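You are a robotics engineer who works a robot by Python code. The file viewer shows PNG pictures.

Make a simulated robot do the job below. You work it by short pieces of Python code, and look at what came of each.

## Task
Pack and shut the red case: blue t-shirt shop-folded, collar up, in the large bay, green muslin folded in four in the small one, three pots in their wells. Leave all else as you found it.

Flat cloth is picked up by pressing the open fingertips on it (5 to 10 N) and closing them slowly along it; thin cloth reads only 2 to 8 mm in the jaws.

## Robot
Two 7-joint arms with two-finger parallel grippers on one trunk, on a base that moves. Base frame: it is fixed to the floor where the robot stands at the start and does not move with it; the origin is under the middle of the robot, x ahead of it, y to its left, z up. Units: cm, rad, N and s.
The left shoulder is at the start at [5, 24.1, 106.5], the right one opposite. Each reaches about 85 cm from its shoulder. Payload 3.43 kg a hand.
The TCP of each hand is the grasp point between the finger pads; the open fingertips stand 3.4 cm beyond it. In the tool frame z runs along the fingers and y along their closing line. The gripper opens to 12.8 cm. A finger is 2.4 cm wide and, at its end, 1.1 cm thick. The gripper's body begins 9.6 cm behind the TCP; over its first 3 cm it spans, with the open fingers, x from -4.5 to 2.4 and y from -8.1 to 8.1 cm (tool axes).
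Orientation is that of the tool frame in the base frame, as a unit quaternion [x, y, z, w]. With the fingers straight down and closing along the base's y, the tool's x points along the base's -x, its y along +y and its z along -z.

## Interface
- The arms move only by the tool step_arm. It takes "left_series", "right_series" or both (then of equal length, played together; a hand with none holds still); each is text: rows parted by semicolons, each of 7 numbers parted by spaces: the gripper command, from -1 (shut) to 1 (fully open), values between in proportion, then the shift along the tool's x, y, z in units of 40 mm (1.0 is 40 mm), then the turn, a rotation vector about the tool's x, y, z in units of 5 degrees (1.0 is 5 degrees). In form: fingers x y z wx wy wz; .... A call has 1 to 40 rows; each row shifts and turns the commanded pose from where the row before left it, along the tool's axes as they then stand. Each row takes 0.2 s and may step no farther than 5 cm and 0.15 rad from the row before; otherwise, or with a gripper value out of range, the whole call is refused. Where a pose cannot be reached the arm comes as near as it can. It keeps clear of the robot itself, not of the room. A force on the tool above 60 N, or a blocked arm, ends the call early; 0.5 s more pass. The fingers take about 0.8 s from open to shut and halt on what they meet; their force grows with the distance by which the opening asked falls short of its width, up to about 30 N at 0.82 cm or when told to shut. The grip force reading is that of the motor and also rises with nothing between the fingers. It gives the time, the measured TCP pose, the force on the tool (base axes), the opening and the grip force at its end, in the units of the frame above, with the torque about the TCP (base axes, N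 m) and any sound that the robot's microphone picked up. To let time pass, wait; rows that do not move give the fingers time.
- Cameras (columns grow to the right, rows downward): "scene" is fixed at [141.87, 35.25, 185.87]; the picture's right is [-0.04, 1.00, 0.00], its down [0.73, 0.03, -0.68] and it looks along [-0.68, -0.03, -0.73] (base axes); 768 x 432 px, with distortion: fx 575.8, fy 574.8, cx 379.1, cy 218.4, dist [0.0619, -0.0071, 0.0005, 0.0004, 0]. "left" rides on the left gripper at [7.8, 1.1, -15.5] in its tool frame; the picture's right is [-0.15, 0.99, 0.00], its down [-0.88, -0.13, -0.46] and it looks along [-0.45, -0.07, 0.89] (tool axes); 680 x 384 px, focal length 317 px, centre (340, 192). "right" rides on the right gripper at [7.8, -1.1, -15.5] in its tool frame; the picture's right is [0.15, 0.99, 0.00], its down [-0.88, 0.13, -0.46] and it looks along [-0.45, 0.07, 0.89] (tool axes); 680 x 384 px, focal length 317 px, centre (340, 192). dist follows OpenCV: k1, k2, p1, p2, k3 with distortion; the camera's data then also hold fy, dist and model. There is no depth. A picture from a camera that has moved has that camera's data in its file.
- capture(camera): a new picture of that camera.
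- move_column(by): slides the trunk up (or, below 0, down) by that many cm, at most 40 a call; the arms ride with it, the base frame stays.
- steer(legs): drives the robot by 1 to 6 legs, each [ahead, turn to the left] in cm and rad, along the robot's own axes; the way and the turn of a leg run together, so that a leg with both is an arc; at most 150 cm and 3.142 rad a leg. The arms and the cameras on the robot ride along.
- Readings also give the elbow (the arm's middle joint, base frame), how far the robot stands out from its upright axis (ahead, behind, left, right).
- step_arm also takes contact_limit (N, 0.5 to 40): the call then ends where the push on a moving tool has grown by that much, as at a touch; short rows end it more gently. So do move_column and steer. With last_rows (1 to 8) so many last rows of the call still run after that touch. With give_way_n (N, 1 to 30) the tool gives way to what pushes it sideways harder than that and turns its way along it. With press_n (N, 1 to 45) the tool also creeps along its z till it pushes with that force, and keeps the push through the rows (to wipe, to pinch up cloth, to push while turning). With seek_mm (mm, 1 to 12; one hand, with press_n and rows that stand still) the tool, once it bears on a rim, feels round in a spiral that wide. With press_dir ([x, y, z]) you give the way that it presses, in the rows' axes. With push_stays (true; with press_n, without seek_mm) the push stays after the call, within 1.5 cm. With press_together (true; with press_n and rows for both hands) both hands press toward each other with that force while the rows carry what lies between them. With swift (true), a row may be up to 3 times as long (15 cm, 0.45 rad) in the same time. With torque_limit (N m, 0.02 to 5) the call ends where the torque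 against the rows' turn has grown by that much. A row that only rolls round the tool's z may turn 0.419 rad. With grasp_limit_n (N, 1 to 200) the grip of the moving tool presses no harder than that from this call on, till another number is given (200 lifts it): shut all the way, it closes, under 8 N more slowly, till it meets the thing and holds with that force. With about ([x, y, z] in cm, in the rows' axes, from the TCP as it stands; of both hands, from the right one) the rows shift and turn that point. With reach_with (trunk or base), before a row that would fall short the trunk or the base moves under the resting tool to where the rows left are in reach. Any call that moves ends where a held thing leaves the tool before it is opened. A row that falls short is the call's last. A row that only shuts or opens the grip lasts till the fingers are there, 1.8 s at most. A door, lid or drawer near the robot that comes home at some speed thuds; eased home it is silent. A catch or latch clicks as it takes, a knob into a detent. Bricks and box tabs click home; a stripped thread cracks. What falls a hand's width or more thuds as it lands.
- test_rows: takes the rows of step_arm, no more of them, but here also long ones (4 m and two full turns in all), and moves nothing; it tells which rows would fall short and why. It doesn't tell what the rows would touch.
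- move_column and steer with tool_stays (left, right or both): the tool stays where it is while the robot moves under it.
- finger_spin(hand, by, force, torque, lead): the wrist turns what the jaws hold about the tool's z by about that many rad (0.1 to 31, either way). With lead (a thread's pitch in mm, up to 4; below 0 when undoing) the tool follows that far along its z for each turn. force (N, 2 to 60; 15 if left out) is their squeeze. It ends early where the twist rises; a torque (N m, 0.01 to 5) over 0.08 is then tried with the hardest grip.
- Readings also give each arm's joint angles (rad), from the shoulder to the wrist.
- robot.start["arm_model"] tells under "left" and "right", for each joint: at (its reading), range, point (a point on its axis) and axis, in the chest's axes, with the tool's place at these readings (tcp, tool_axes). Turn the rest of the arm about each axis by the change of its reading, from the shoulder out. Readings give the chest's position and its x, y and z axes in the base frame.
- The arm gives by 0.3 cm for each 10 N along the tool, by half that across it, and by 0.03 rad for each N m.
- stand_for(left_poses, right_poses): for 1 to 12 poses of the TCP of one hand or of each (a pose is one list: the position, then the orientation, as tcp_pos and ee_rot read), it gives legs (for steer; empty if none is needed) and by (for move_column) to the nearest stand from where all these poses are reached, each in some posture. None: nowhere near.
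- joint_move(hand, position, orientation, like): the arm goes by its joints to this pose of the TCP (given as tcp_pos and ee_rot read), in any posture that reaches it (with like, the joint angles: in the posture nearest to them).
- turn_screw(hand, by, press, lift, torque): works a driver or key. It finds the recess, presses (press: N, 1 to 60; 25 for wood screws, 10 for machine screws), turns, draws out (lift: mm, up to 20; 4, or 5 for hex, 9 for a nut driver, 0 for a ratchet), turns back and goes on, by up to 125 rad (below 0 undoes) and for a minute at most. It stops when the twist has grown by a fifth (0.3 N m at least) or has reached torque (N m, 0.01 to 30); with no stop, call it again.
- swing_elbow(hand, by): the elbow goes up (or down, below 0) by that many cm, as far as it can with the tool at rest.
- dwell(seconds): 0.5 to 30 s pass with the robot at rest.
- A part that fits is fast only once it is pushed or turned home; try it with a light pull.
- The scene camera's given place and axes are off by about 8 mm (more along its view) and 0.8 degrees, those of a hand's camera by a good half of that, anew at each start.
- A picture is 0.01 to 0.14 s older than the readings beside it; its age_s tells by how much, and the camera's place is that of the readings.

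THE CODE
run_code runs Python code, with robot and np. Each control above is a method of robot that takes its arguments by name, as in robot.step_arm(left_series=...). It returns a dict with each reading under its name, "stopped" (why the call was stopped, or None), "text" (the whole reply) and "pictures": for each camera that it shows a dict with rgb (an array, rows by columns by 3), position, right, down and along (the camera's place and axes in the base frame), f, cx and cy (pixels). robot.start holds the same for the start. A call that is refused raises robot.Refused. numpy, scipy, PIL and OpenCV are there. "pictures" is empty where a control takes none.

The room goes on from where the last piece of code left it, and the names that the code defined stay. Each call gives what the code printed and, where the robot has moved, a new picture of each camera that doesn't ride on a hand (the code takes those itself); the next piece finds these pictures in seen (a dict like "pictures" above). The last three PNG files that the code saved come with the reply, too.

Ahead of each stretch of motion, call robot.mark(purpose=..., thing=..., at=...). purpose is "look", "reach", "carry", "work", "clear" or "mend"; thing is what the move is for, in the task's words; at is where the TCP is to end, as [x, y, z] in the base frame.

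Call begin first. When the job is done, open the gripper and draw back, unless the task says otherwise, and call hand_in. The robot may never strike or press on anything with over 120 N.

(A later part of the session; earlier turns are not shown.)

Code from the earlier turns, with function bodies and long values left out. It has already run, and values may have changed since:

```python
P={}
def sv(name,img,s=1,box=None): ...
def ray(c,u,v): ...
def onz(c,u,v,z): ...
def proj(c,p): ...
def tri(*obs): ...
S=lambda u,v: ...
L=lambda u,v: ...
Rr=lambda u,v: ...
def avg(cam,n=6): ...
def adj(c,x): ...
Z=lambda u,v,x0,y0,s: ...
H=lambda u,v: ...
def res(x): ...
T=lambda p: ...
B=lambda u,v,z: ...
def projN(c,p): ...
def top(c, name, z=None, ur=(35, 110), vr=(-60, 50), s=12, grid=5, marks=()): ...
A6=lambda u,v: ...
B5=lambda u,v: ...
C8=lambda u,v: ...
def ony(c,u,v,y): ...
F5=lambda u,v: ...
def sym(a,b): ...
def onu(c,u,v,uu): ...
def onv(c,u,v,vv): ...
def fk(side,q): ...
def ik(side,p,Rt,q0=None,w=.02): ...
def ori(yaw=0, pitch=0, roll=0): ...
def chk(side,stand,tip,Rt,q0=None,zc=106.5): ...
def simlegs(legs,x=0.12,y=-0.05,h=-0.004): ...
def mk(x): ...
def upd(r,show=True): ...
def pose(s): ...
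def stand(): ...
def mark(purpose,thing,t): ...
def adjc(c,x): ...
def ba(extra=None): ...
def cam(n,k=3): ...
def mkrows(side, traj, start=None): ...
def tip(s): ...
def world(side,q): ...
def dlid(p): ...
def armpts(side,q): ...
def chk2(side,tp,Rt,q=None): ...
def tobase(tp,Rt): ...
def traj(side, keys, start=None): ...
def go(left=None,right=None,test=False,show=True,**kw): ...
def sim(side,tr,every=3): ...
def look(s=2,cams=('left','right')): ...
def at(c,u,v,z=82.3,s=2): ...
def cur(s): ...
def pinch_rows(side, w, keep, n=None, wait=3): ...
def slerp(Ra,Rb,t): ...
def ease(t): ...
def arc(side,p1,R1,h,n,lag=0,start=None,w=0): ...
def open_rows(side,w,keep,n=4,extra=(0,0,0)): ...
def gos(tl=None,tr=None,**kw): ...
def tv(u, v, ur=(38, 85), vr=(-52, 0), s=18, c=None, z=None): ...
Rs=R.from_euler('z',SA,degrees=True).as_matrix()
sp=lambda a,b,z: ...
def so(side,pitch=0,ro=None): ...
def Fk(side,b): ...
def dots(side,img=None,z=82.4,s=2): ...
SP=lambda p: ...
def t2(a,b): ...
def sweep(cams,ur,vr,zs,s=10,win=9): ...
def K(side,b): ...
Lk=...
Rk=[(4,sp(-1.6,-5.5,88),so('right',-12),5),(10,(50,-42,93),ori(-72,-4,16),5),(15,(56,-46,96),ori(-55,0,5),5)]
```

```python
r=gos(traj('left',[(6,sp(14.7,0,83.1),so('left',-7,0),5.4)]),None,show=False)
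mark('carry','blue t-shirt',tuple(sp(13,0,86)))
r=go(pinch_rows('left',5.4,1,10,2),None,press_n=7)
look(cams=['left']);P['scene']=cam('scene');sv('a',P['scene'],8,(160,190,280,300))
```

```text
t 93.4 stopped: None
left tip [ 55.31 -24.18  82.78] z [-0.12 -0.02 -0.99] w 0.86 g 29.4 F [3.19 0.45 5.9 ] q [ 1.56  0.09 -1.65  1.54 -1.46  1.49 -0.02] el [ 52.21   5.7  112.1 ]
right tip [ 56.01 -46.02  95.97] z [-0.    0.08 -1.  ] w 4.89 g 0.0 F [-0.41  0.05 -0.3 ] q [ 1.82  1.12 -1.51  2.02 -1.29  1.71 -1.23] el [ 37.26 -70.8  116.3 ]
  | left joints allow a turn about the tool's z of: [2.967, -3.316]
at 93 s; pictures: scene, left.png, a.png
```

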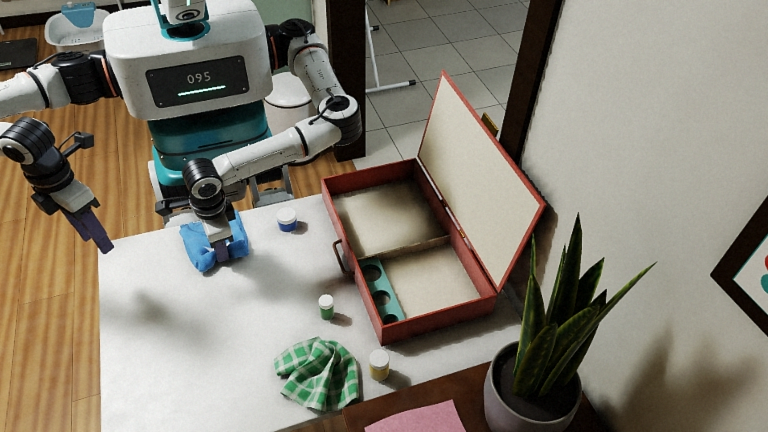

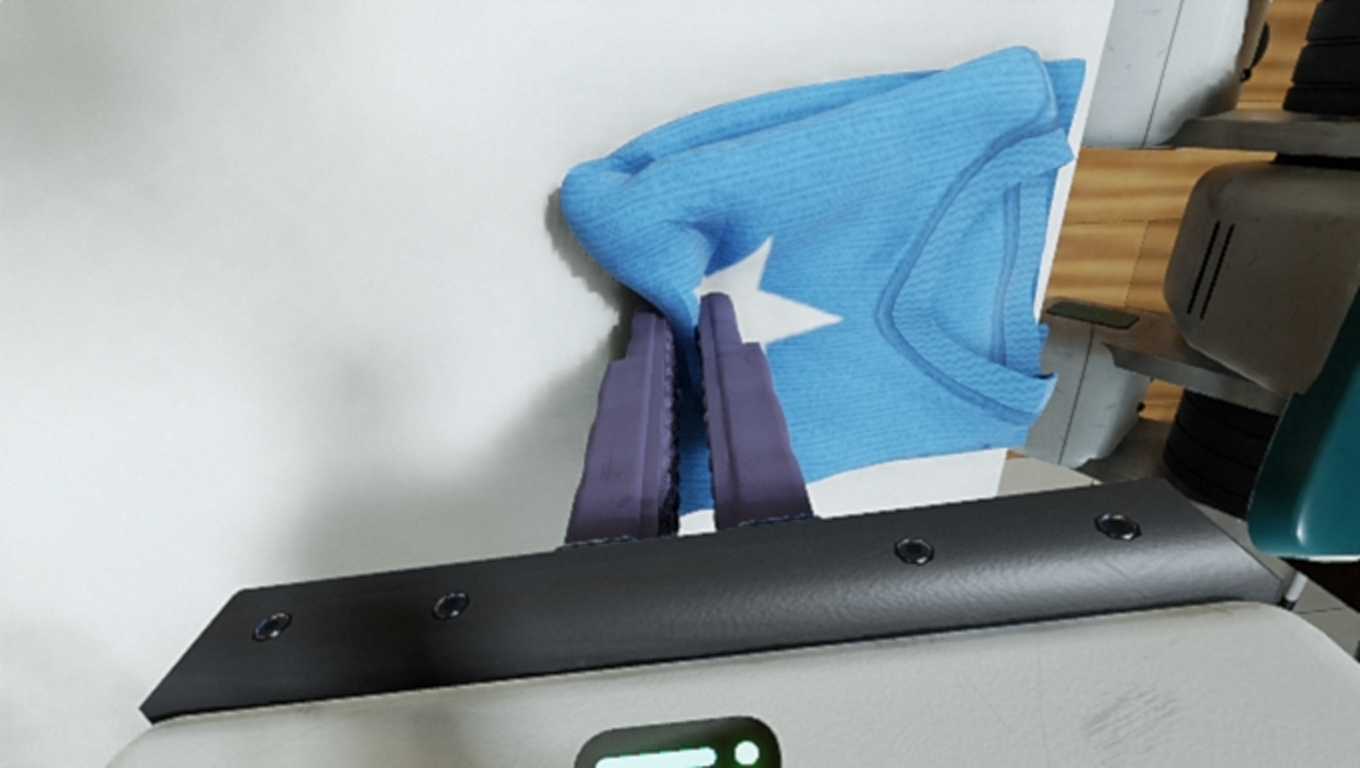

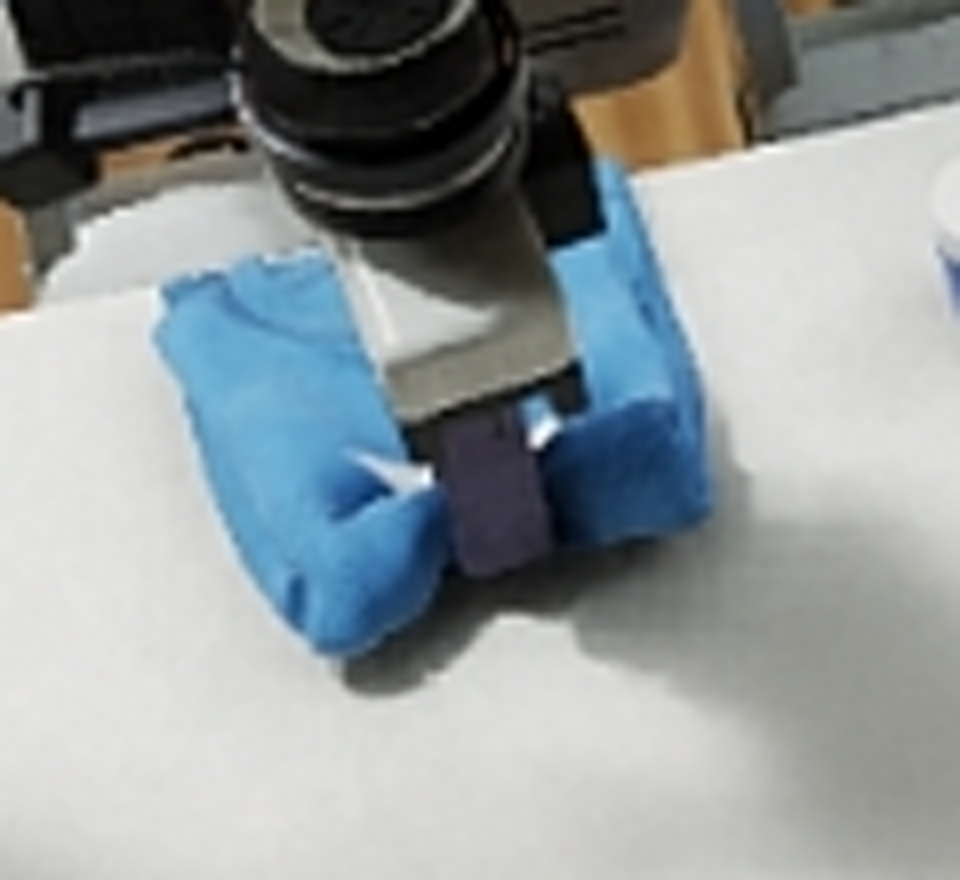

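```python
def lo(yaw,pitch,roll=0): return ori(yaw,pitch,roll)
Lk=[(6,(56.3,-24,89),Rs@ori(90,-20),0),(14,(55.5,-20,101),ori(95,-30),0),(22,(53,0,106),ori(90,-30),0),(29,(52,14.5,104),ori(90,-30),0),(33,(52.5,14.5,97),ori(90,-30),0),(37,(57,14.5,90),ori(90,-33),0),(40,(61.5,14.5,84),ori(90,-35),0)]
tl=traj('left',Lk);go(tl,None,test=True);print(sim('left',tl,4))
```

```text
every row is in reach
left 0 [ 55.39 -24.17  83.08] [ 1.56  0.09 -1.64  1.51 -1.44  1.5  -0.04] 0.0 [ 52.08   5.63 112.08] [26.06 51.18]
left 4 [ 56.23 -24.05  87.7 ] [ 1.58  0.05 -1.55  1.29 -1.26  1.66 -0.21] 0.0 [ 52.11   4.52 112.8 ] [27.29 51.19]
left 8 [ 56.15 -23.26  93.6 ] [ 1.64  0.01 -1.49  1.12 -1.13  1.83 -0.28] 0.0 [ 52.01   3.28 114.8 ] [28.51 50.36]
left 12 [ 55.65 -20.8   99.94] [ 1.78  0.01 -1.54  1.02 -0.93  1.96 -0.35] 0.0 [ 51.39   3.3  119.03] [29.05 48.61]
left 16 [ 54.67 -14.29 103.62] [ 1.93  0.2  -1.67  1.19 -0.77  1.96 -0.43] 0.0 [ 49.82   9.09 123.14] [25.22 43.13]
left 20 [ 53.24  -2.5  105.88] [ 2.15  0.5  -1.92  1.4  -0.67  1.96 -0.68] 0.0 [ 44.74  17.89 127.24] [19.99 32.28]
left 24 [ 52.42   7.92 105.6 ] [ 2.35  0.66 -2.25  1.47 -0.68  1.96 -0.96] 0.0 [ 39.62  22.49 129.45] [19.23 22.  ]
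left 28 [ 52.   14.5 104. ] [ 2.42  0.75 -2.42  1.47 -0.75  1.95 -1.14] 0.0 [ 37.3   24.77 129.23] [18.12 15.25]
left 32 [52.5 14.5 97. ] [ 2.31  0.77 -2.45  1.53 -0.82  1.79 -1.14] 0.0 [ 38.72  25.35 126.91] [15.24 13.98]
left 36 [57.  14.5 90. ] [ 2.04  0.63 -2.44  1.26 -0.82  1.74 -1.26] 0.0 [ 44.4   21.97 122.8 ] [13.92 13.71]
left 39 [61.5 14.5 84. ] [ 1.77  0.45 -2.42  0.85 -0.8   1.77 -1.43] 0.0 [ 48.96  17.26 116.67] [15.47 13.44]
[13.92 13.4 ]
at 93 s; pictures: scene
```

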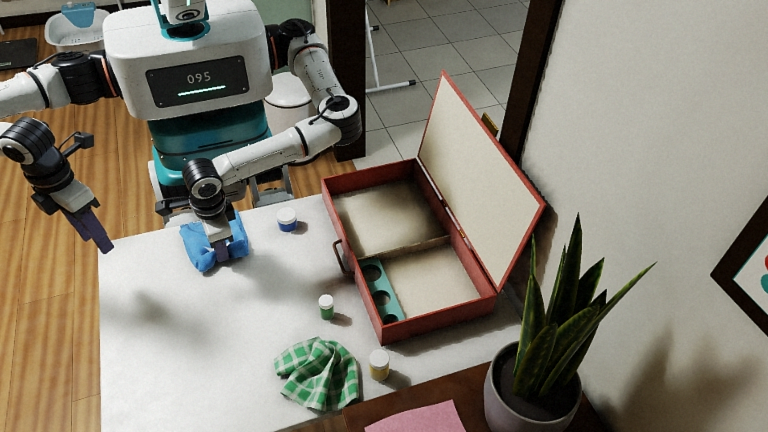

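```python
mark('carry','blue t-shirt',(63.4,14.5,86.8))
Lk=[(7,(56.3,-24,89),Rs@ori(90,-20),0),(16,(55.3,-18,102.5),ori(95,-28),0)]
r=gos(traj('left',Lk),None)
look(cams=['left']);P['scene']=cam('scene');sv('a',P['scene'],5,(120,100,340,300))
```

```text
t 96.9 stopped: None
left tip [ 55.18 -18.01 102.17] z [-0.47  0.01 -0.88] w 0.81 g 28.9 F [ 2.51 -0.46 -0.9 ] q [ 1.92  0.11 -1.68  1.15 -0.8   1.9  -0.38] el [ 50.42   6.09 122.9 ]
right tip [ 56.02 -46.01  95.97] z [-0.    0.08 -1.  ] w 4.89 g 0.1 F [-1.02 -0.13  0.6 ] q [ 1.82  1.12 -1.51  2.02 -1.29  1.71 -1.23] el [ 37.26 -70.8  116.4 ]
  | left joints allow a turn about the tool's z of: [2.618, -3.84]
at 99 s; pictures: scene, left.png, a.png
```

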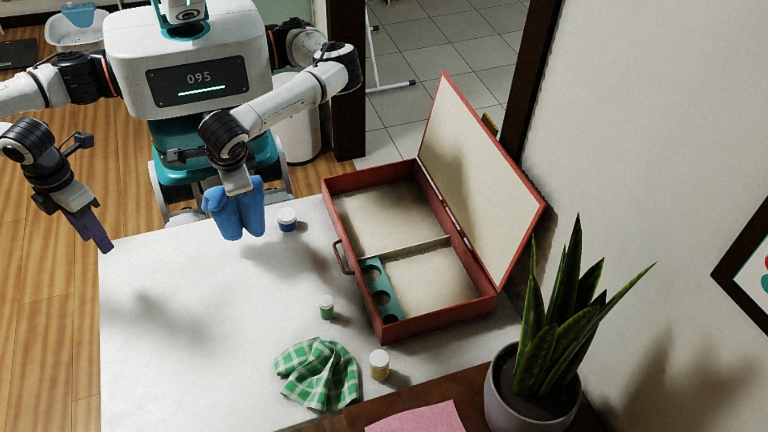

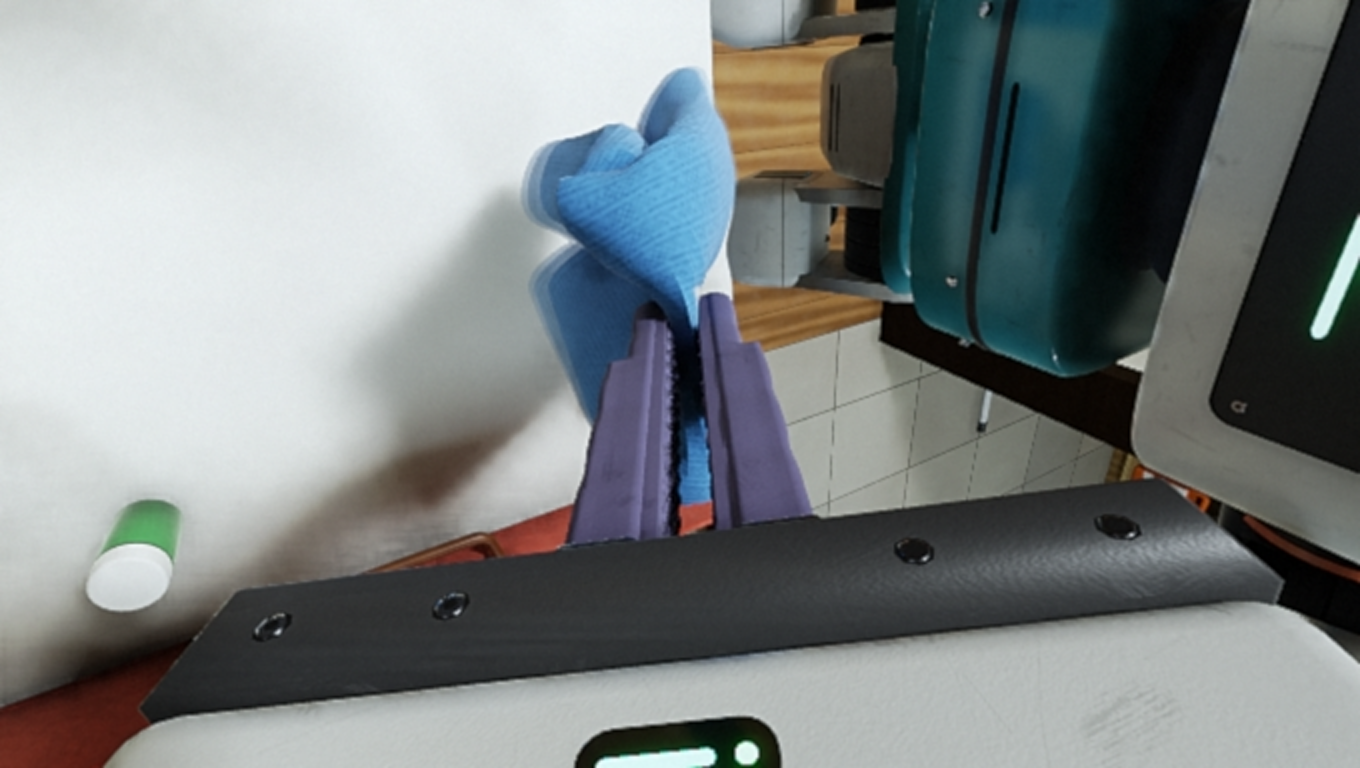

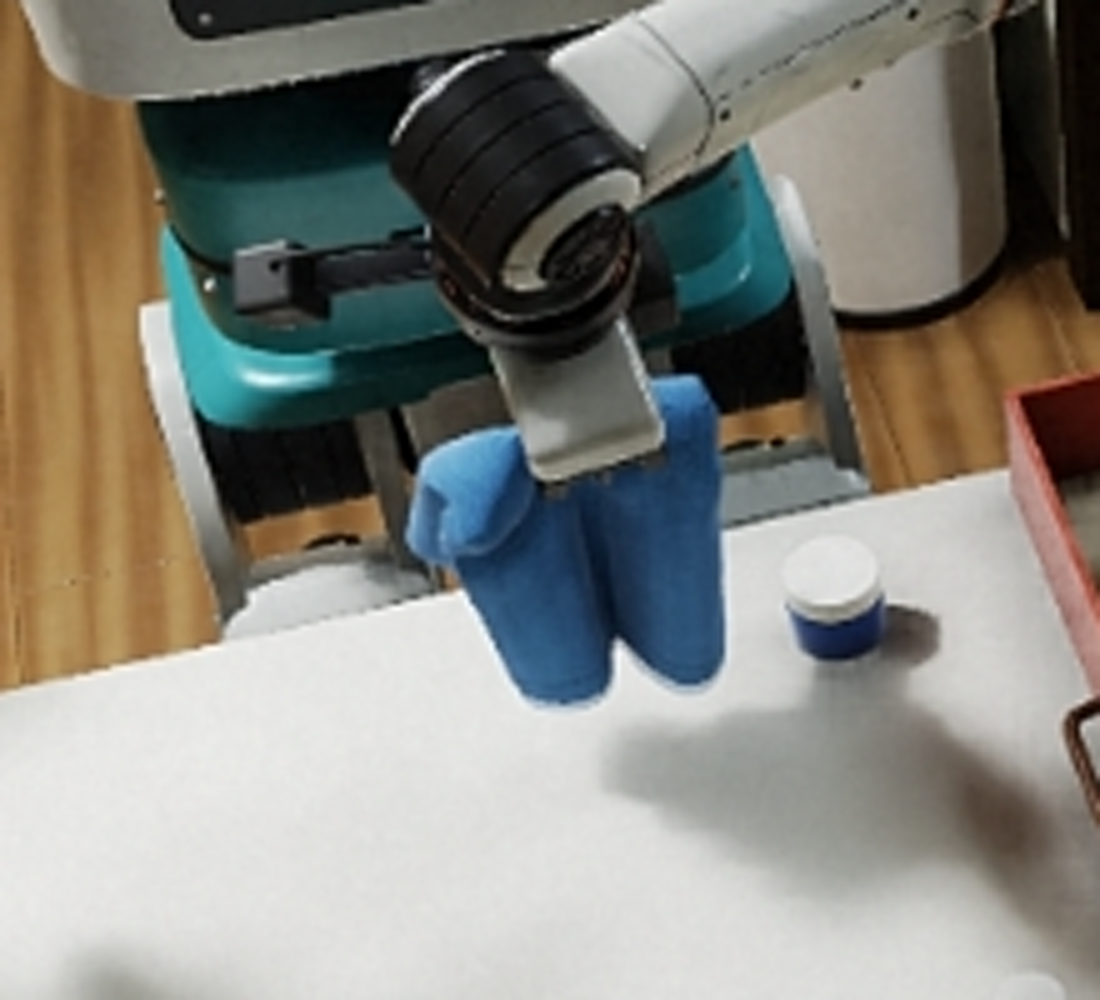

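```python
P['left']=cam('left',1);P['scene']=cam('scene',1);P['right']=cam('right',1)
sv('left',P['left'],5,(230,20,400,240));sv('a',P['scene'],10,(190,160,290,260));sv('right',P['right'],2)
for a,b in [((565,703),(530,190)),((690,685),(538,290))]:
    p,e=tri((P['scene'],*Z(*a,120,100,5)),(P['left'],*H(*b)));print(T(p),e)
```

```text
[ 55.61 -20.78  87.43] [0.11, 0.11]
[ 55.92 -15.42  86.97] [0.01, 0.01]
at 99 s; pictures: left.png, a.png, right.png
```

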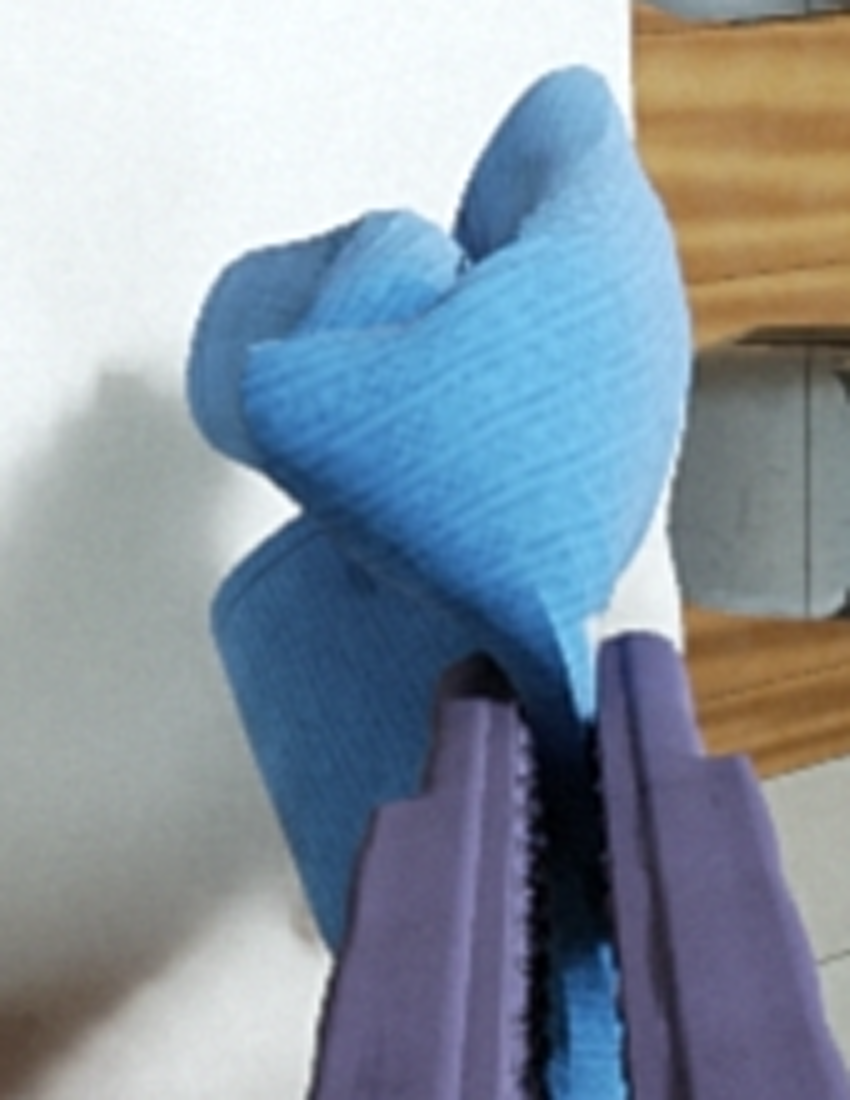

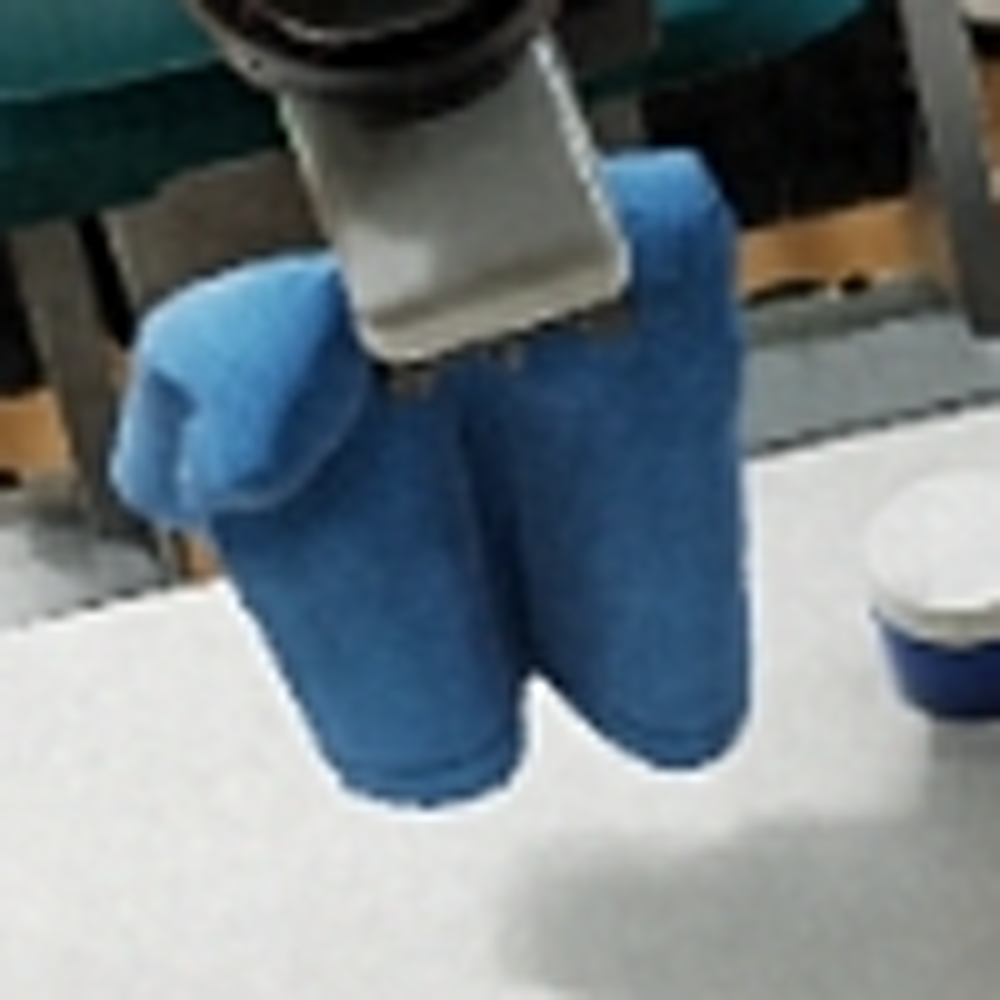

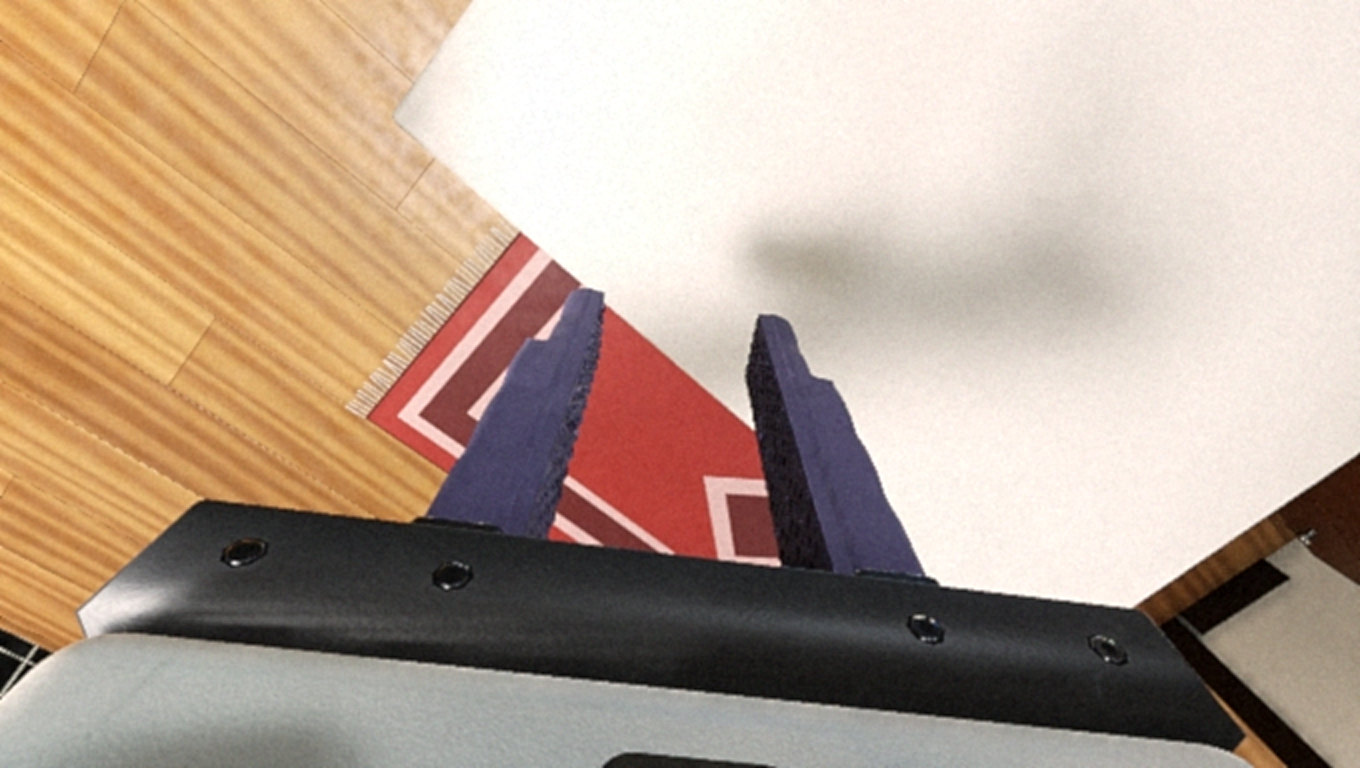

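```python
Lk=[(7,(53.5,-4,106.3),ori(91,-28),0),(14,(52,12,106),ori(90,-28),0),(18,(51.8,15,103.5),ori(90,-28),0),(22,(51.3,15,100),ori(90,-29),0),(26,(49,15,98.3),ori(90,-30),0)]
tl=traj('left',Lk);print(sim('left',tl,6))
r=gos(tl,None)
look(cams=['left']);P['scene']=cam('scene',1);sv('a',P['scene'],5,(290,70,490,280))
```

```text
left 0 [ 55.11 -17.5  102.4 ] [ 1.92  0.12 -1.67  1.15 -0.8   1.91 -0.39] 0.0 [ 50.2    6.56 122.99] [27.3  45.89]
left 6 [ 53.5  -4.  106.3] [ 2.12  0.48 -1.84  1.4  -0.7   1.96 -0.6 ] 0.0 [ 45.3   17.39 126.83] [20.08 33.77]
left 12 [ 52.11  10.58 106.08] [ 2.42  0.71 -2.31  1.49 -0.71  1.96 -1.01] 0.0 [ 37.8   23.85 129.88] [19.42 19.51]
left 18 [ 51.72  15.   102.65] [ 2.43  0.8  -2.41  1.53 -0.8   1.91 -1.12] 0.0 [ 36.51  25.93 128.57] [17.17 14.55]
left 24 [49.32 15.   98.46] [ 2.4   0.87 -2.45  1.66 -0.83  1.83 -1.07] 0.0 [ 35.87  27.39 127.05] [14.74 13.75]
left 25 [49.  15.  98.3] [ 2.41  0.87 -2.46  1.68 -0.83  1.82 -1.07] 0.0 [ 35.69  27.56 126.98] [14.61 13.72]
[14.61 13.72]
t 104.4 stopped: None
left tip [48.9  14.93 98.23] z [-0.51 -0.   -0.86] w 0.81 g 28.8 F [ 2.49  0.84 -2.2 ] q [ 2.3   0.95 -2.29  1.68 -0.9   1.9  -1.  ] el [ 36.01  28.83 124.4 ]
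right tip [ 56.03 -46.01  95.96] z [-0.    0.08 -1.  ] w 4.89 g 0.0 F [-1.47  2.52  2.1 ] q [ 1.82  1.12 -1.51  2.02 -1.29  1.71 -1.23] el [ 37.26 -70.8  116.4 ]
  | left joints allow a turn about the tool's z of: [2.094, -4.014]
at 106 s; pictures: scene, left.png, a.png
```

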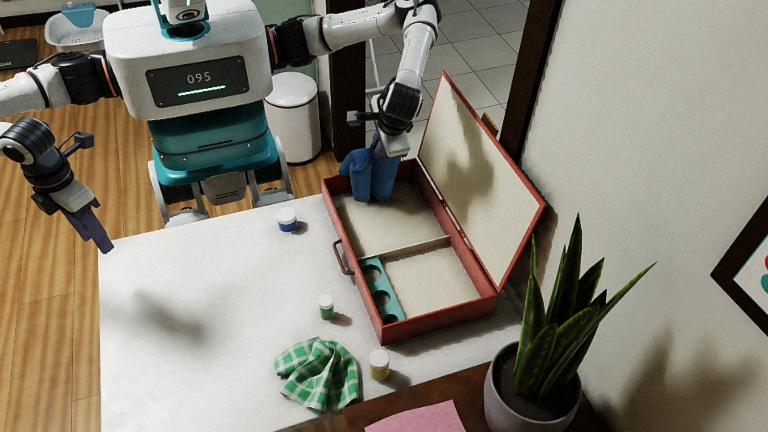

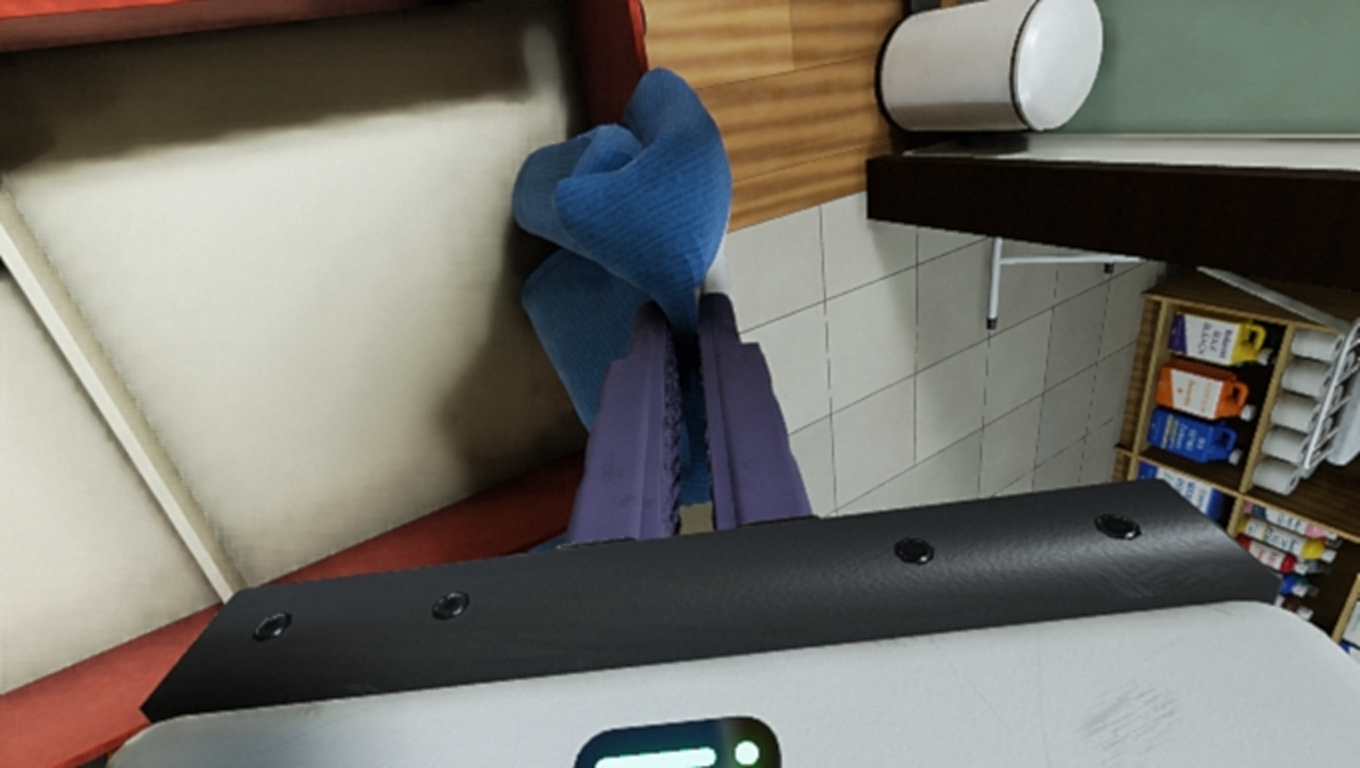

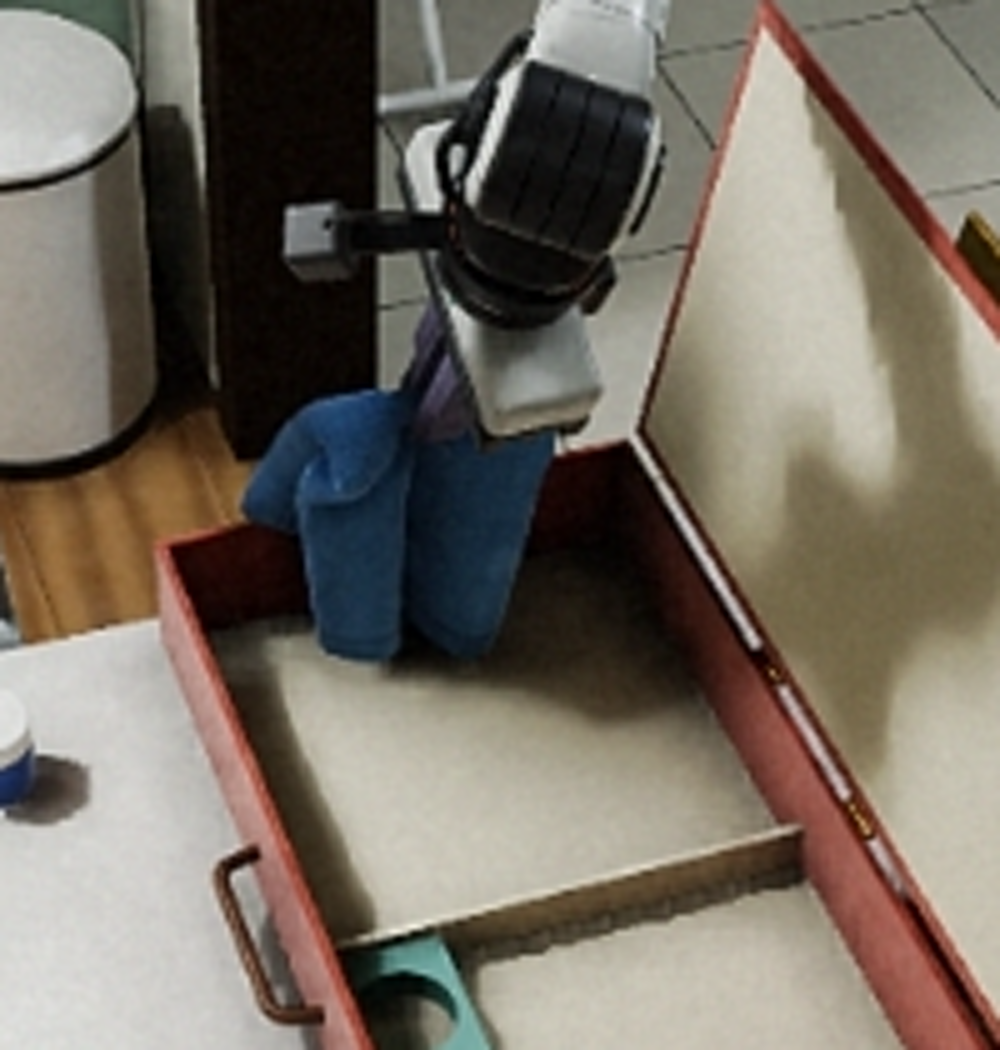

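```python
Lk=[(3,(50.3,15,97.3),ori(90,-30),0),(8,(55,15,95.2),ori(90,-31),0),(13,(59.3,15,91.5),ori(90,-32),0),(18,(61.7,15,87),ori(90,-33),0),(22,(62.2,15,84.6),ori(90,-33),0)]
tl=traj('left',Lk);print(sim('left',tl,6))
r=gos(tl,None)
look(cams=['left']);P['scene']=cam('scene',1);sv('a',P['scene'],5,(290,100,490,290))
```

```text
left 0 [49.12 14.95 98.07] [ 2.29  0.93 -2.29  1.67 -0.9   1.9  -1.01] 0.0 [ 36.15  28.65 124.45] [12.48 13.73]
left 6 [54.03 15.   95.7 ] [ 2.15  0.8  -2.28  1.44 -0.91  1.86 -1.12] 0.0 [ 40.26  25.89 123.85] [12.51 13.23]
left 12 [59.3 15.  91.5] [ 1.96  0.63 -2.27  1.13 -0.92  1.85 -1.27] 0.0 [ 45.12  21.94 121.07] [12.91 12.97]
left 18 [61.89 15.   86.22] [ 1.79  0.52 -2.27  0.9  -0.92  1.82 -1.37] 0.0 [ 47.98  19.03 117.2 ] [13.87 12.93]
left 21 [62.2 15.  84.6] [ 1.75  0.51 -2.27  0.86 -0.93  1.8  -1.39] 0.0 [ 48.4   18.55 116.15] [14.1  12.92]
[12.34 12.9 ]
t 115.5 stopped: None
left tip [62.31 15.04 84.63] z [-0.54  0.   -0.84] w 0.81 g 28.3 F [ 0.65  0.28 -0.3 ] q [ 1.75  0.53 -2.25  0.88 -0.95  1.8  -1.38] el [ 48.3   18.88 116.1 ]
right tip [ 56.02 -46.02  95.96] z [-0.    0.08 -1.  ] w 4.89 g 0.0 F [-1.71  1.65  1.9 ] q [ 1.82  1.12 -1.51  2.02 -1.29  1.71 -1.23] el [ 37.26 -70.8  116.3 ]
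  | left joints allow a turn about the tool's z of: [1.571, -4.363]
at 118 s; pictures: scene, left.png, a.png
```

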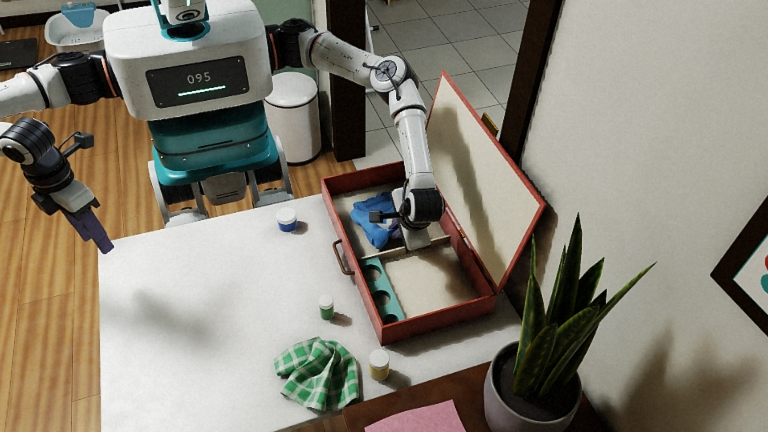

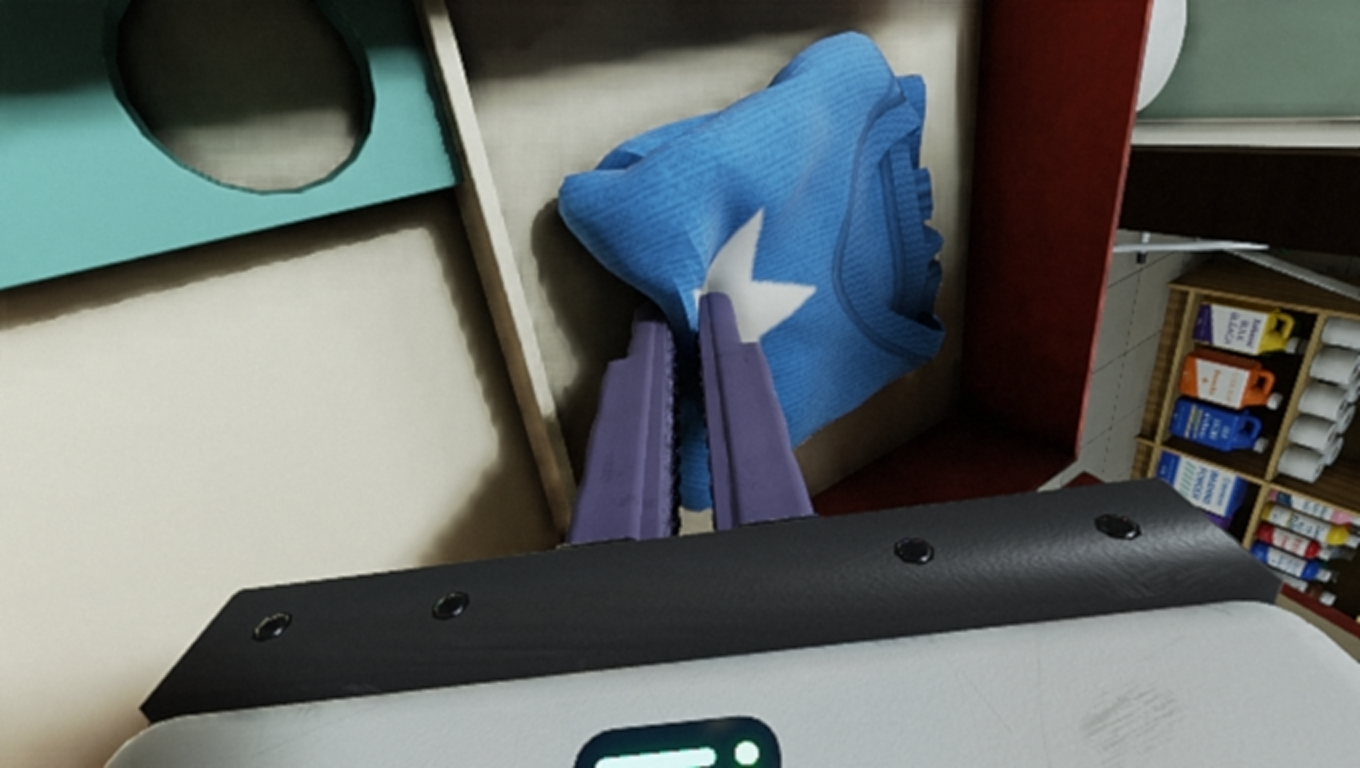

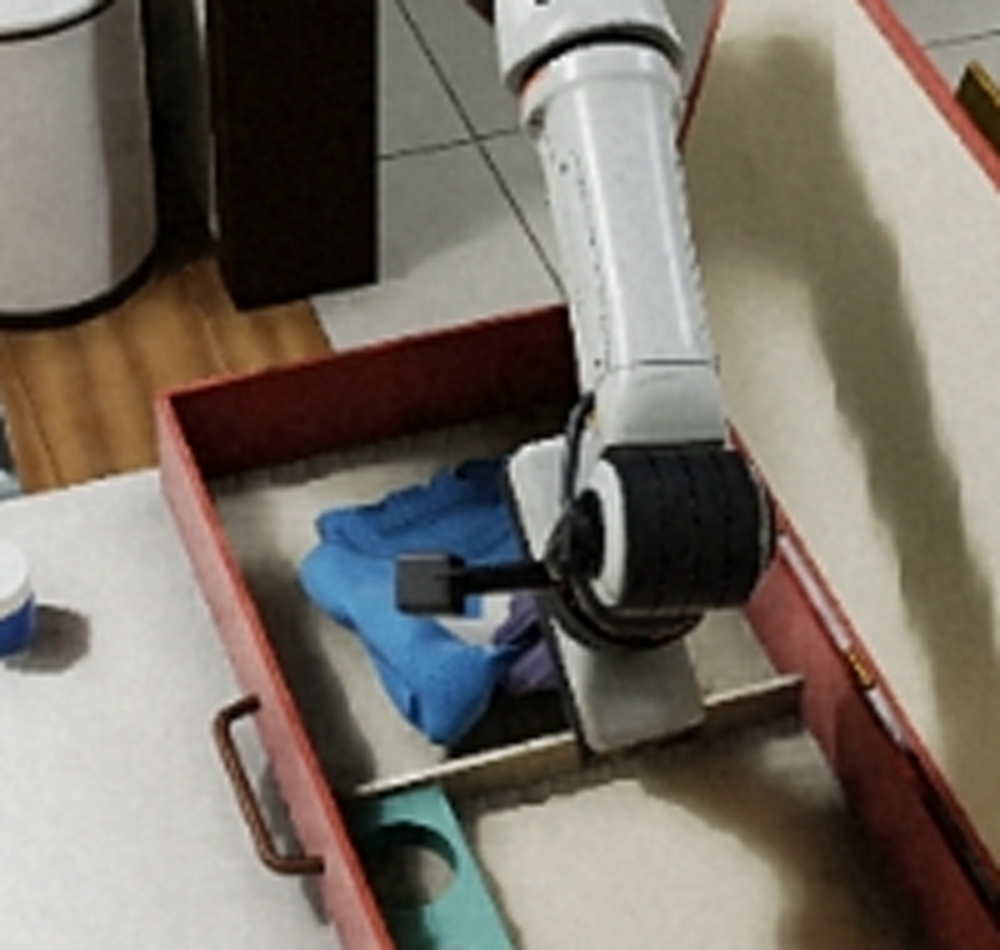

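```python
mark('clear','blue t-shirt',(62,6,103))
tl=open_rows('left',3.6,-1,4,(1.3,0,.6))
tl+=traj('left',[(5,(65.3,15,90.5),ori(90,-24),3.6),(12,(63,9,100),ori(75,-3),4)],start=tl[-1])
print(sim('left',tl,5))
r=gos(tl,None)
look(cams=['left']);P['scene']=cam('scene',3);sv('a',P['scene'],6,(310,140,490,290))
```

```text
left 0 [62.3  15.04 85.  ] [ 1.76  0.52 -2.24  0.88 -0.95  1.81 -1.38] 0.0 [ 48.22  18.84 116.26] [13.84 12.87]
left 5 [63.33 15.03 87.14] [ 1.8   0.52 -2.24  0.87 -0.95  1.83 -1.38] 0.0 [ 48.06  18.79 117.42] [14.16 12.97]
left 10 [64.84 13.8  93.46] [ 2.02  0.64 -2.2   1.16 -1.    1.72 -1.28] 0.0 [ 44.38  22.06 122.67] [13.82 14.64]
left 15 [ 63.   9. 100.] [ 2.26  0.78 -2.11  1.57 -1.07  1.6  -1.2 ] 0.0 [ 39.16  25.32 126.37] [15.41 18.85]
[13.82 12.87]
t 122.6 stopped: None
left tip [ 63.04   8.99 100.03] z [-0.06 -0.   -1.  ] w 3.85 g 0.1 F [ 0.39  1.24 -0.8 ] q [ 2.29  0.78 -2.15  1.57 -1.04  1.59 -1.21] el [ 39.12  25.01 126.9 ]
right tip [ 56.03 -46.01  95.96] z [-0.    0.08 -1.  ] w 4.89 g 0.0 F [-1.77  1.78  2.  ] q [ 1.82  1.12 -1.51  2.02 -1.29  1.71 -1.23] el [ 37.26 -70.8  116.3 ]
  | left joints allow a turn about the tool's z of: [1.745, -4.363]
at 123 s; pictures: scene, left.png, a.png
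```

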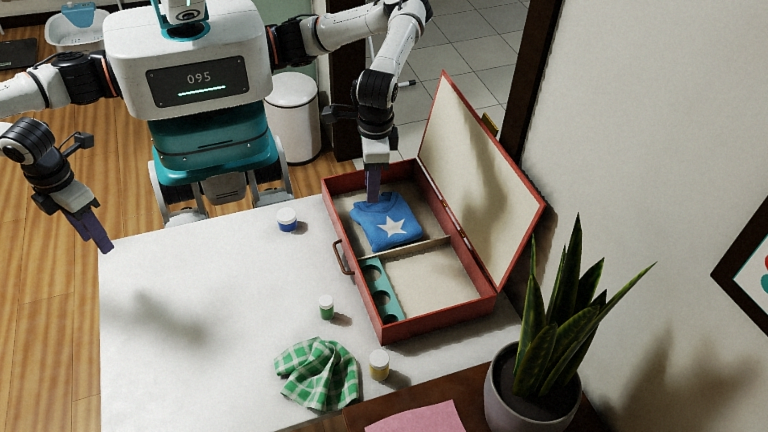

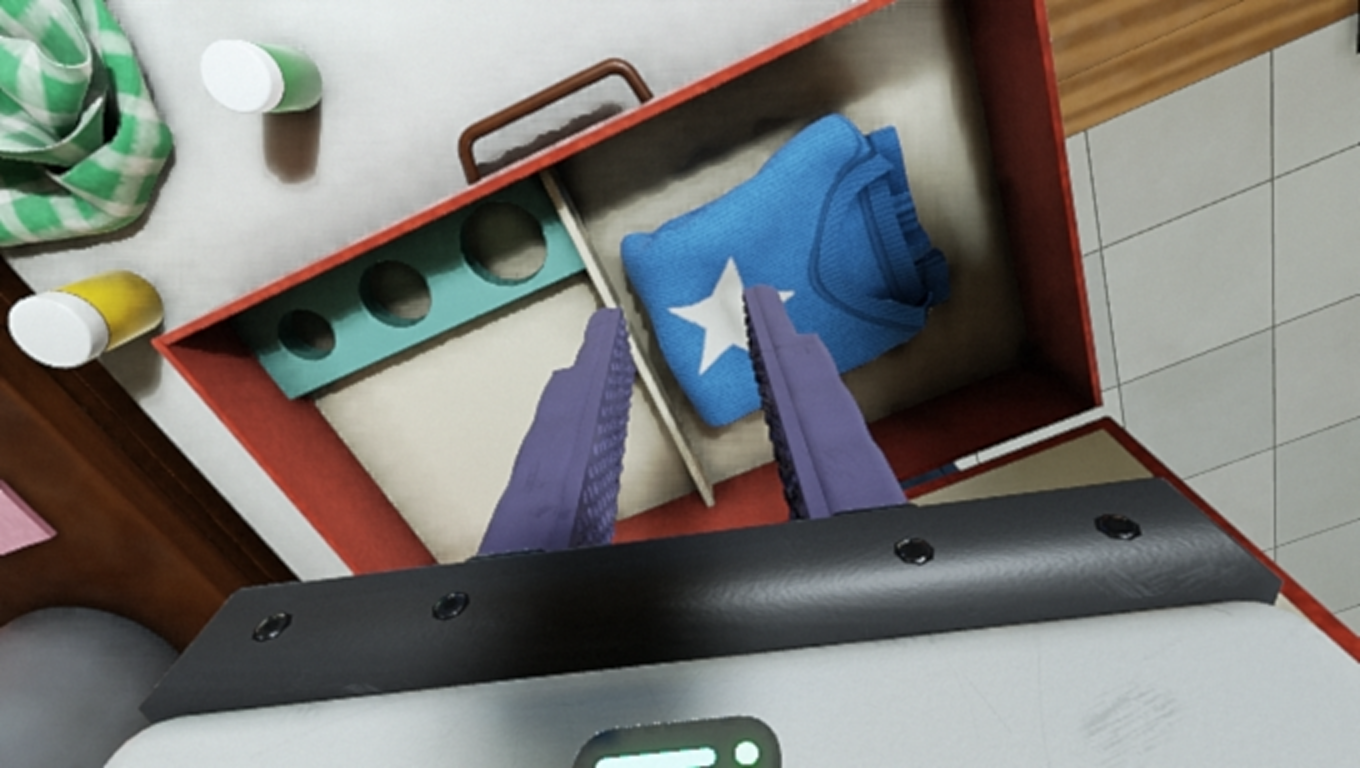

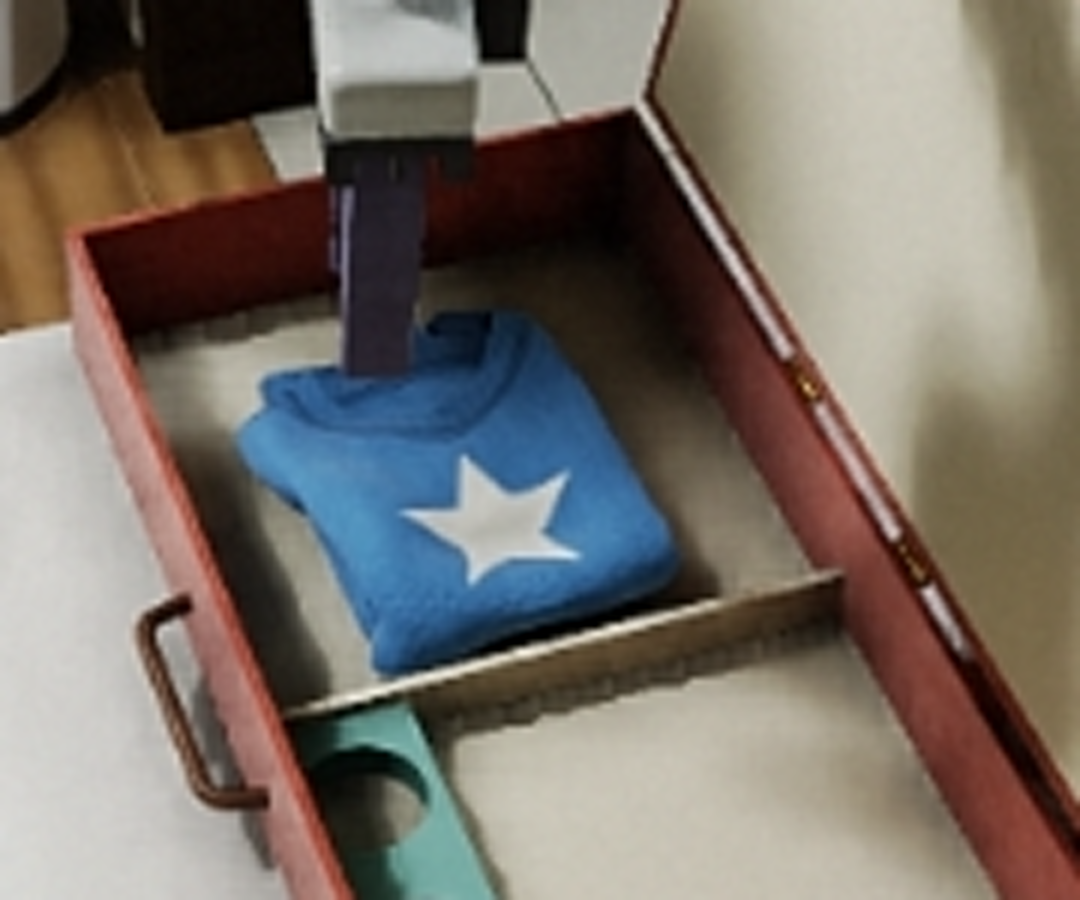

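```python
VL3=P['left'];VS3=P['scene']
sv('a',P['left'],7,(300,45,490,225))
A6b=lambda u,v:(P['scene'],*Z(u,v,310,140,6));Lh=lambda u,v:(P['left'],*H(u,v))
for n,a,b in [('star',(402,511),(732,256)),('star',(470,586),(669,310)),('star',(581,556),(700,374)),('star',(465,455),(795,292)),('hemcorner',(262,380),(895,126)),('rimC',(432,1124),(153,343)),('rimB',(637,104),(1102,404)),('div',(842,572),(712,505)),('tray',(410,703),(584,268))]:
    p,e=tri(A6b(*a),Lh(*b));print(n,T(p),e)
top(P['left'],'b',84.3,(64,90),(0,14),40,1);top(P['scene'],'c',84.3,(64,90),(0,14),40,1)
```

```text
star [60.08 11.49 85.92] [0.03, 0.03]
star [64.47 12.82 85.84] [0.07, 0.07]
star [64.4  17.32 85.84] [0.01, 0.01]
star [57.5  15.08 85.3 ] [0.01, 0.01]
hemcorner [49.21  9.18 83.39] [0.03, 0.03]
rimC [88.34  2.71 89.03] [0.03, 0.03]
rimB [43.45 27.8  88.57] [0.06, 0.06]
div [67.51 27.08 84.83] [0.04, 0.04]
tray [68.02  9.1  84.31] [0.01, 0.01]
at 123 s; pictures: a.png, b.png, c.png
```

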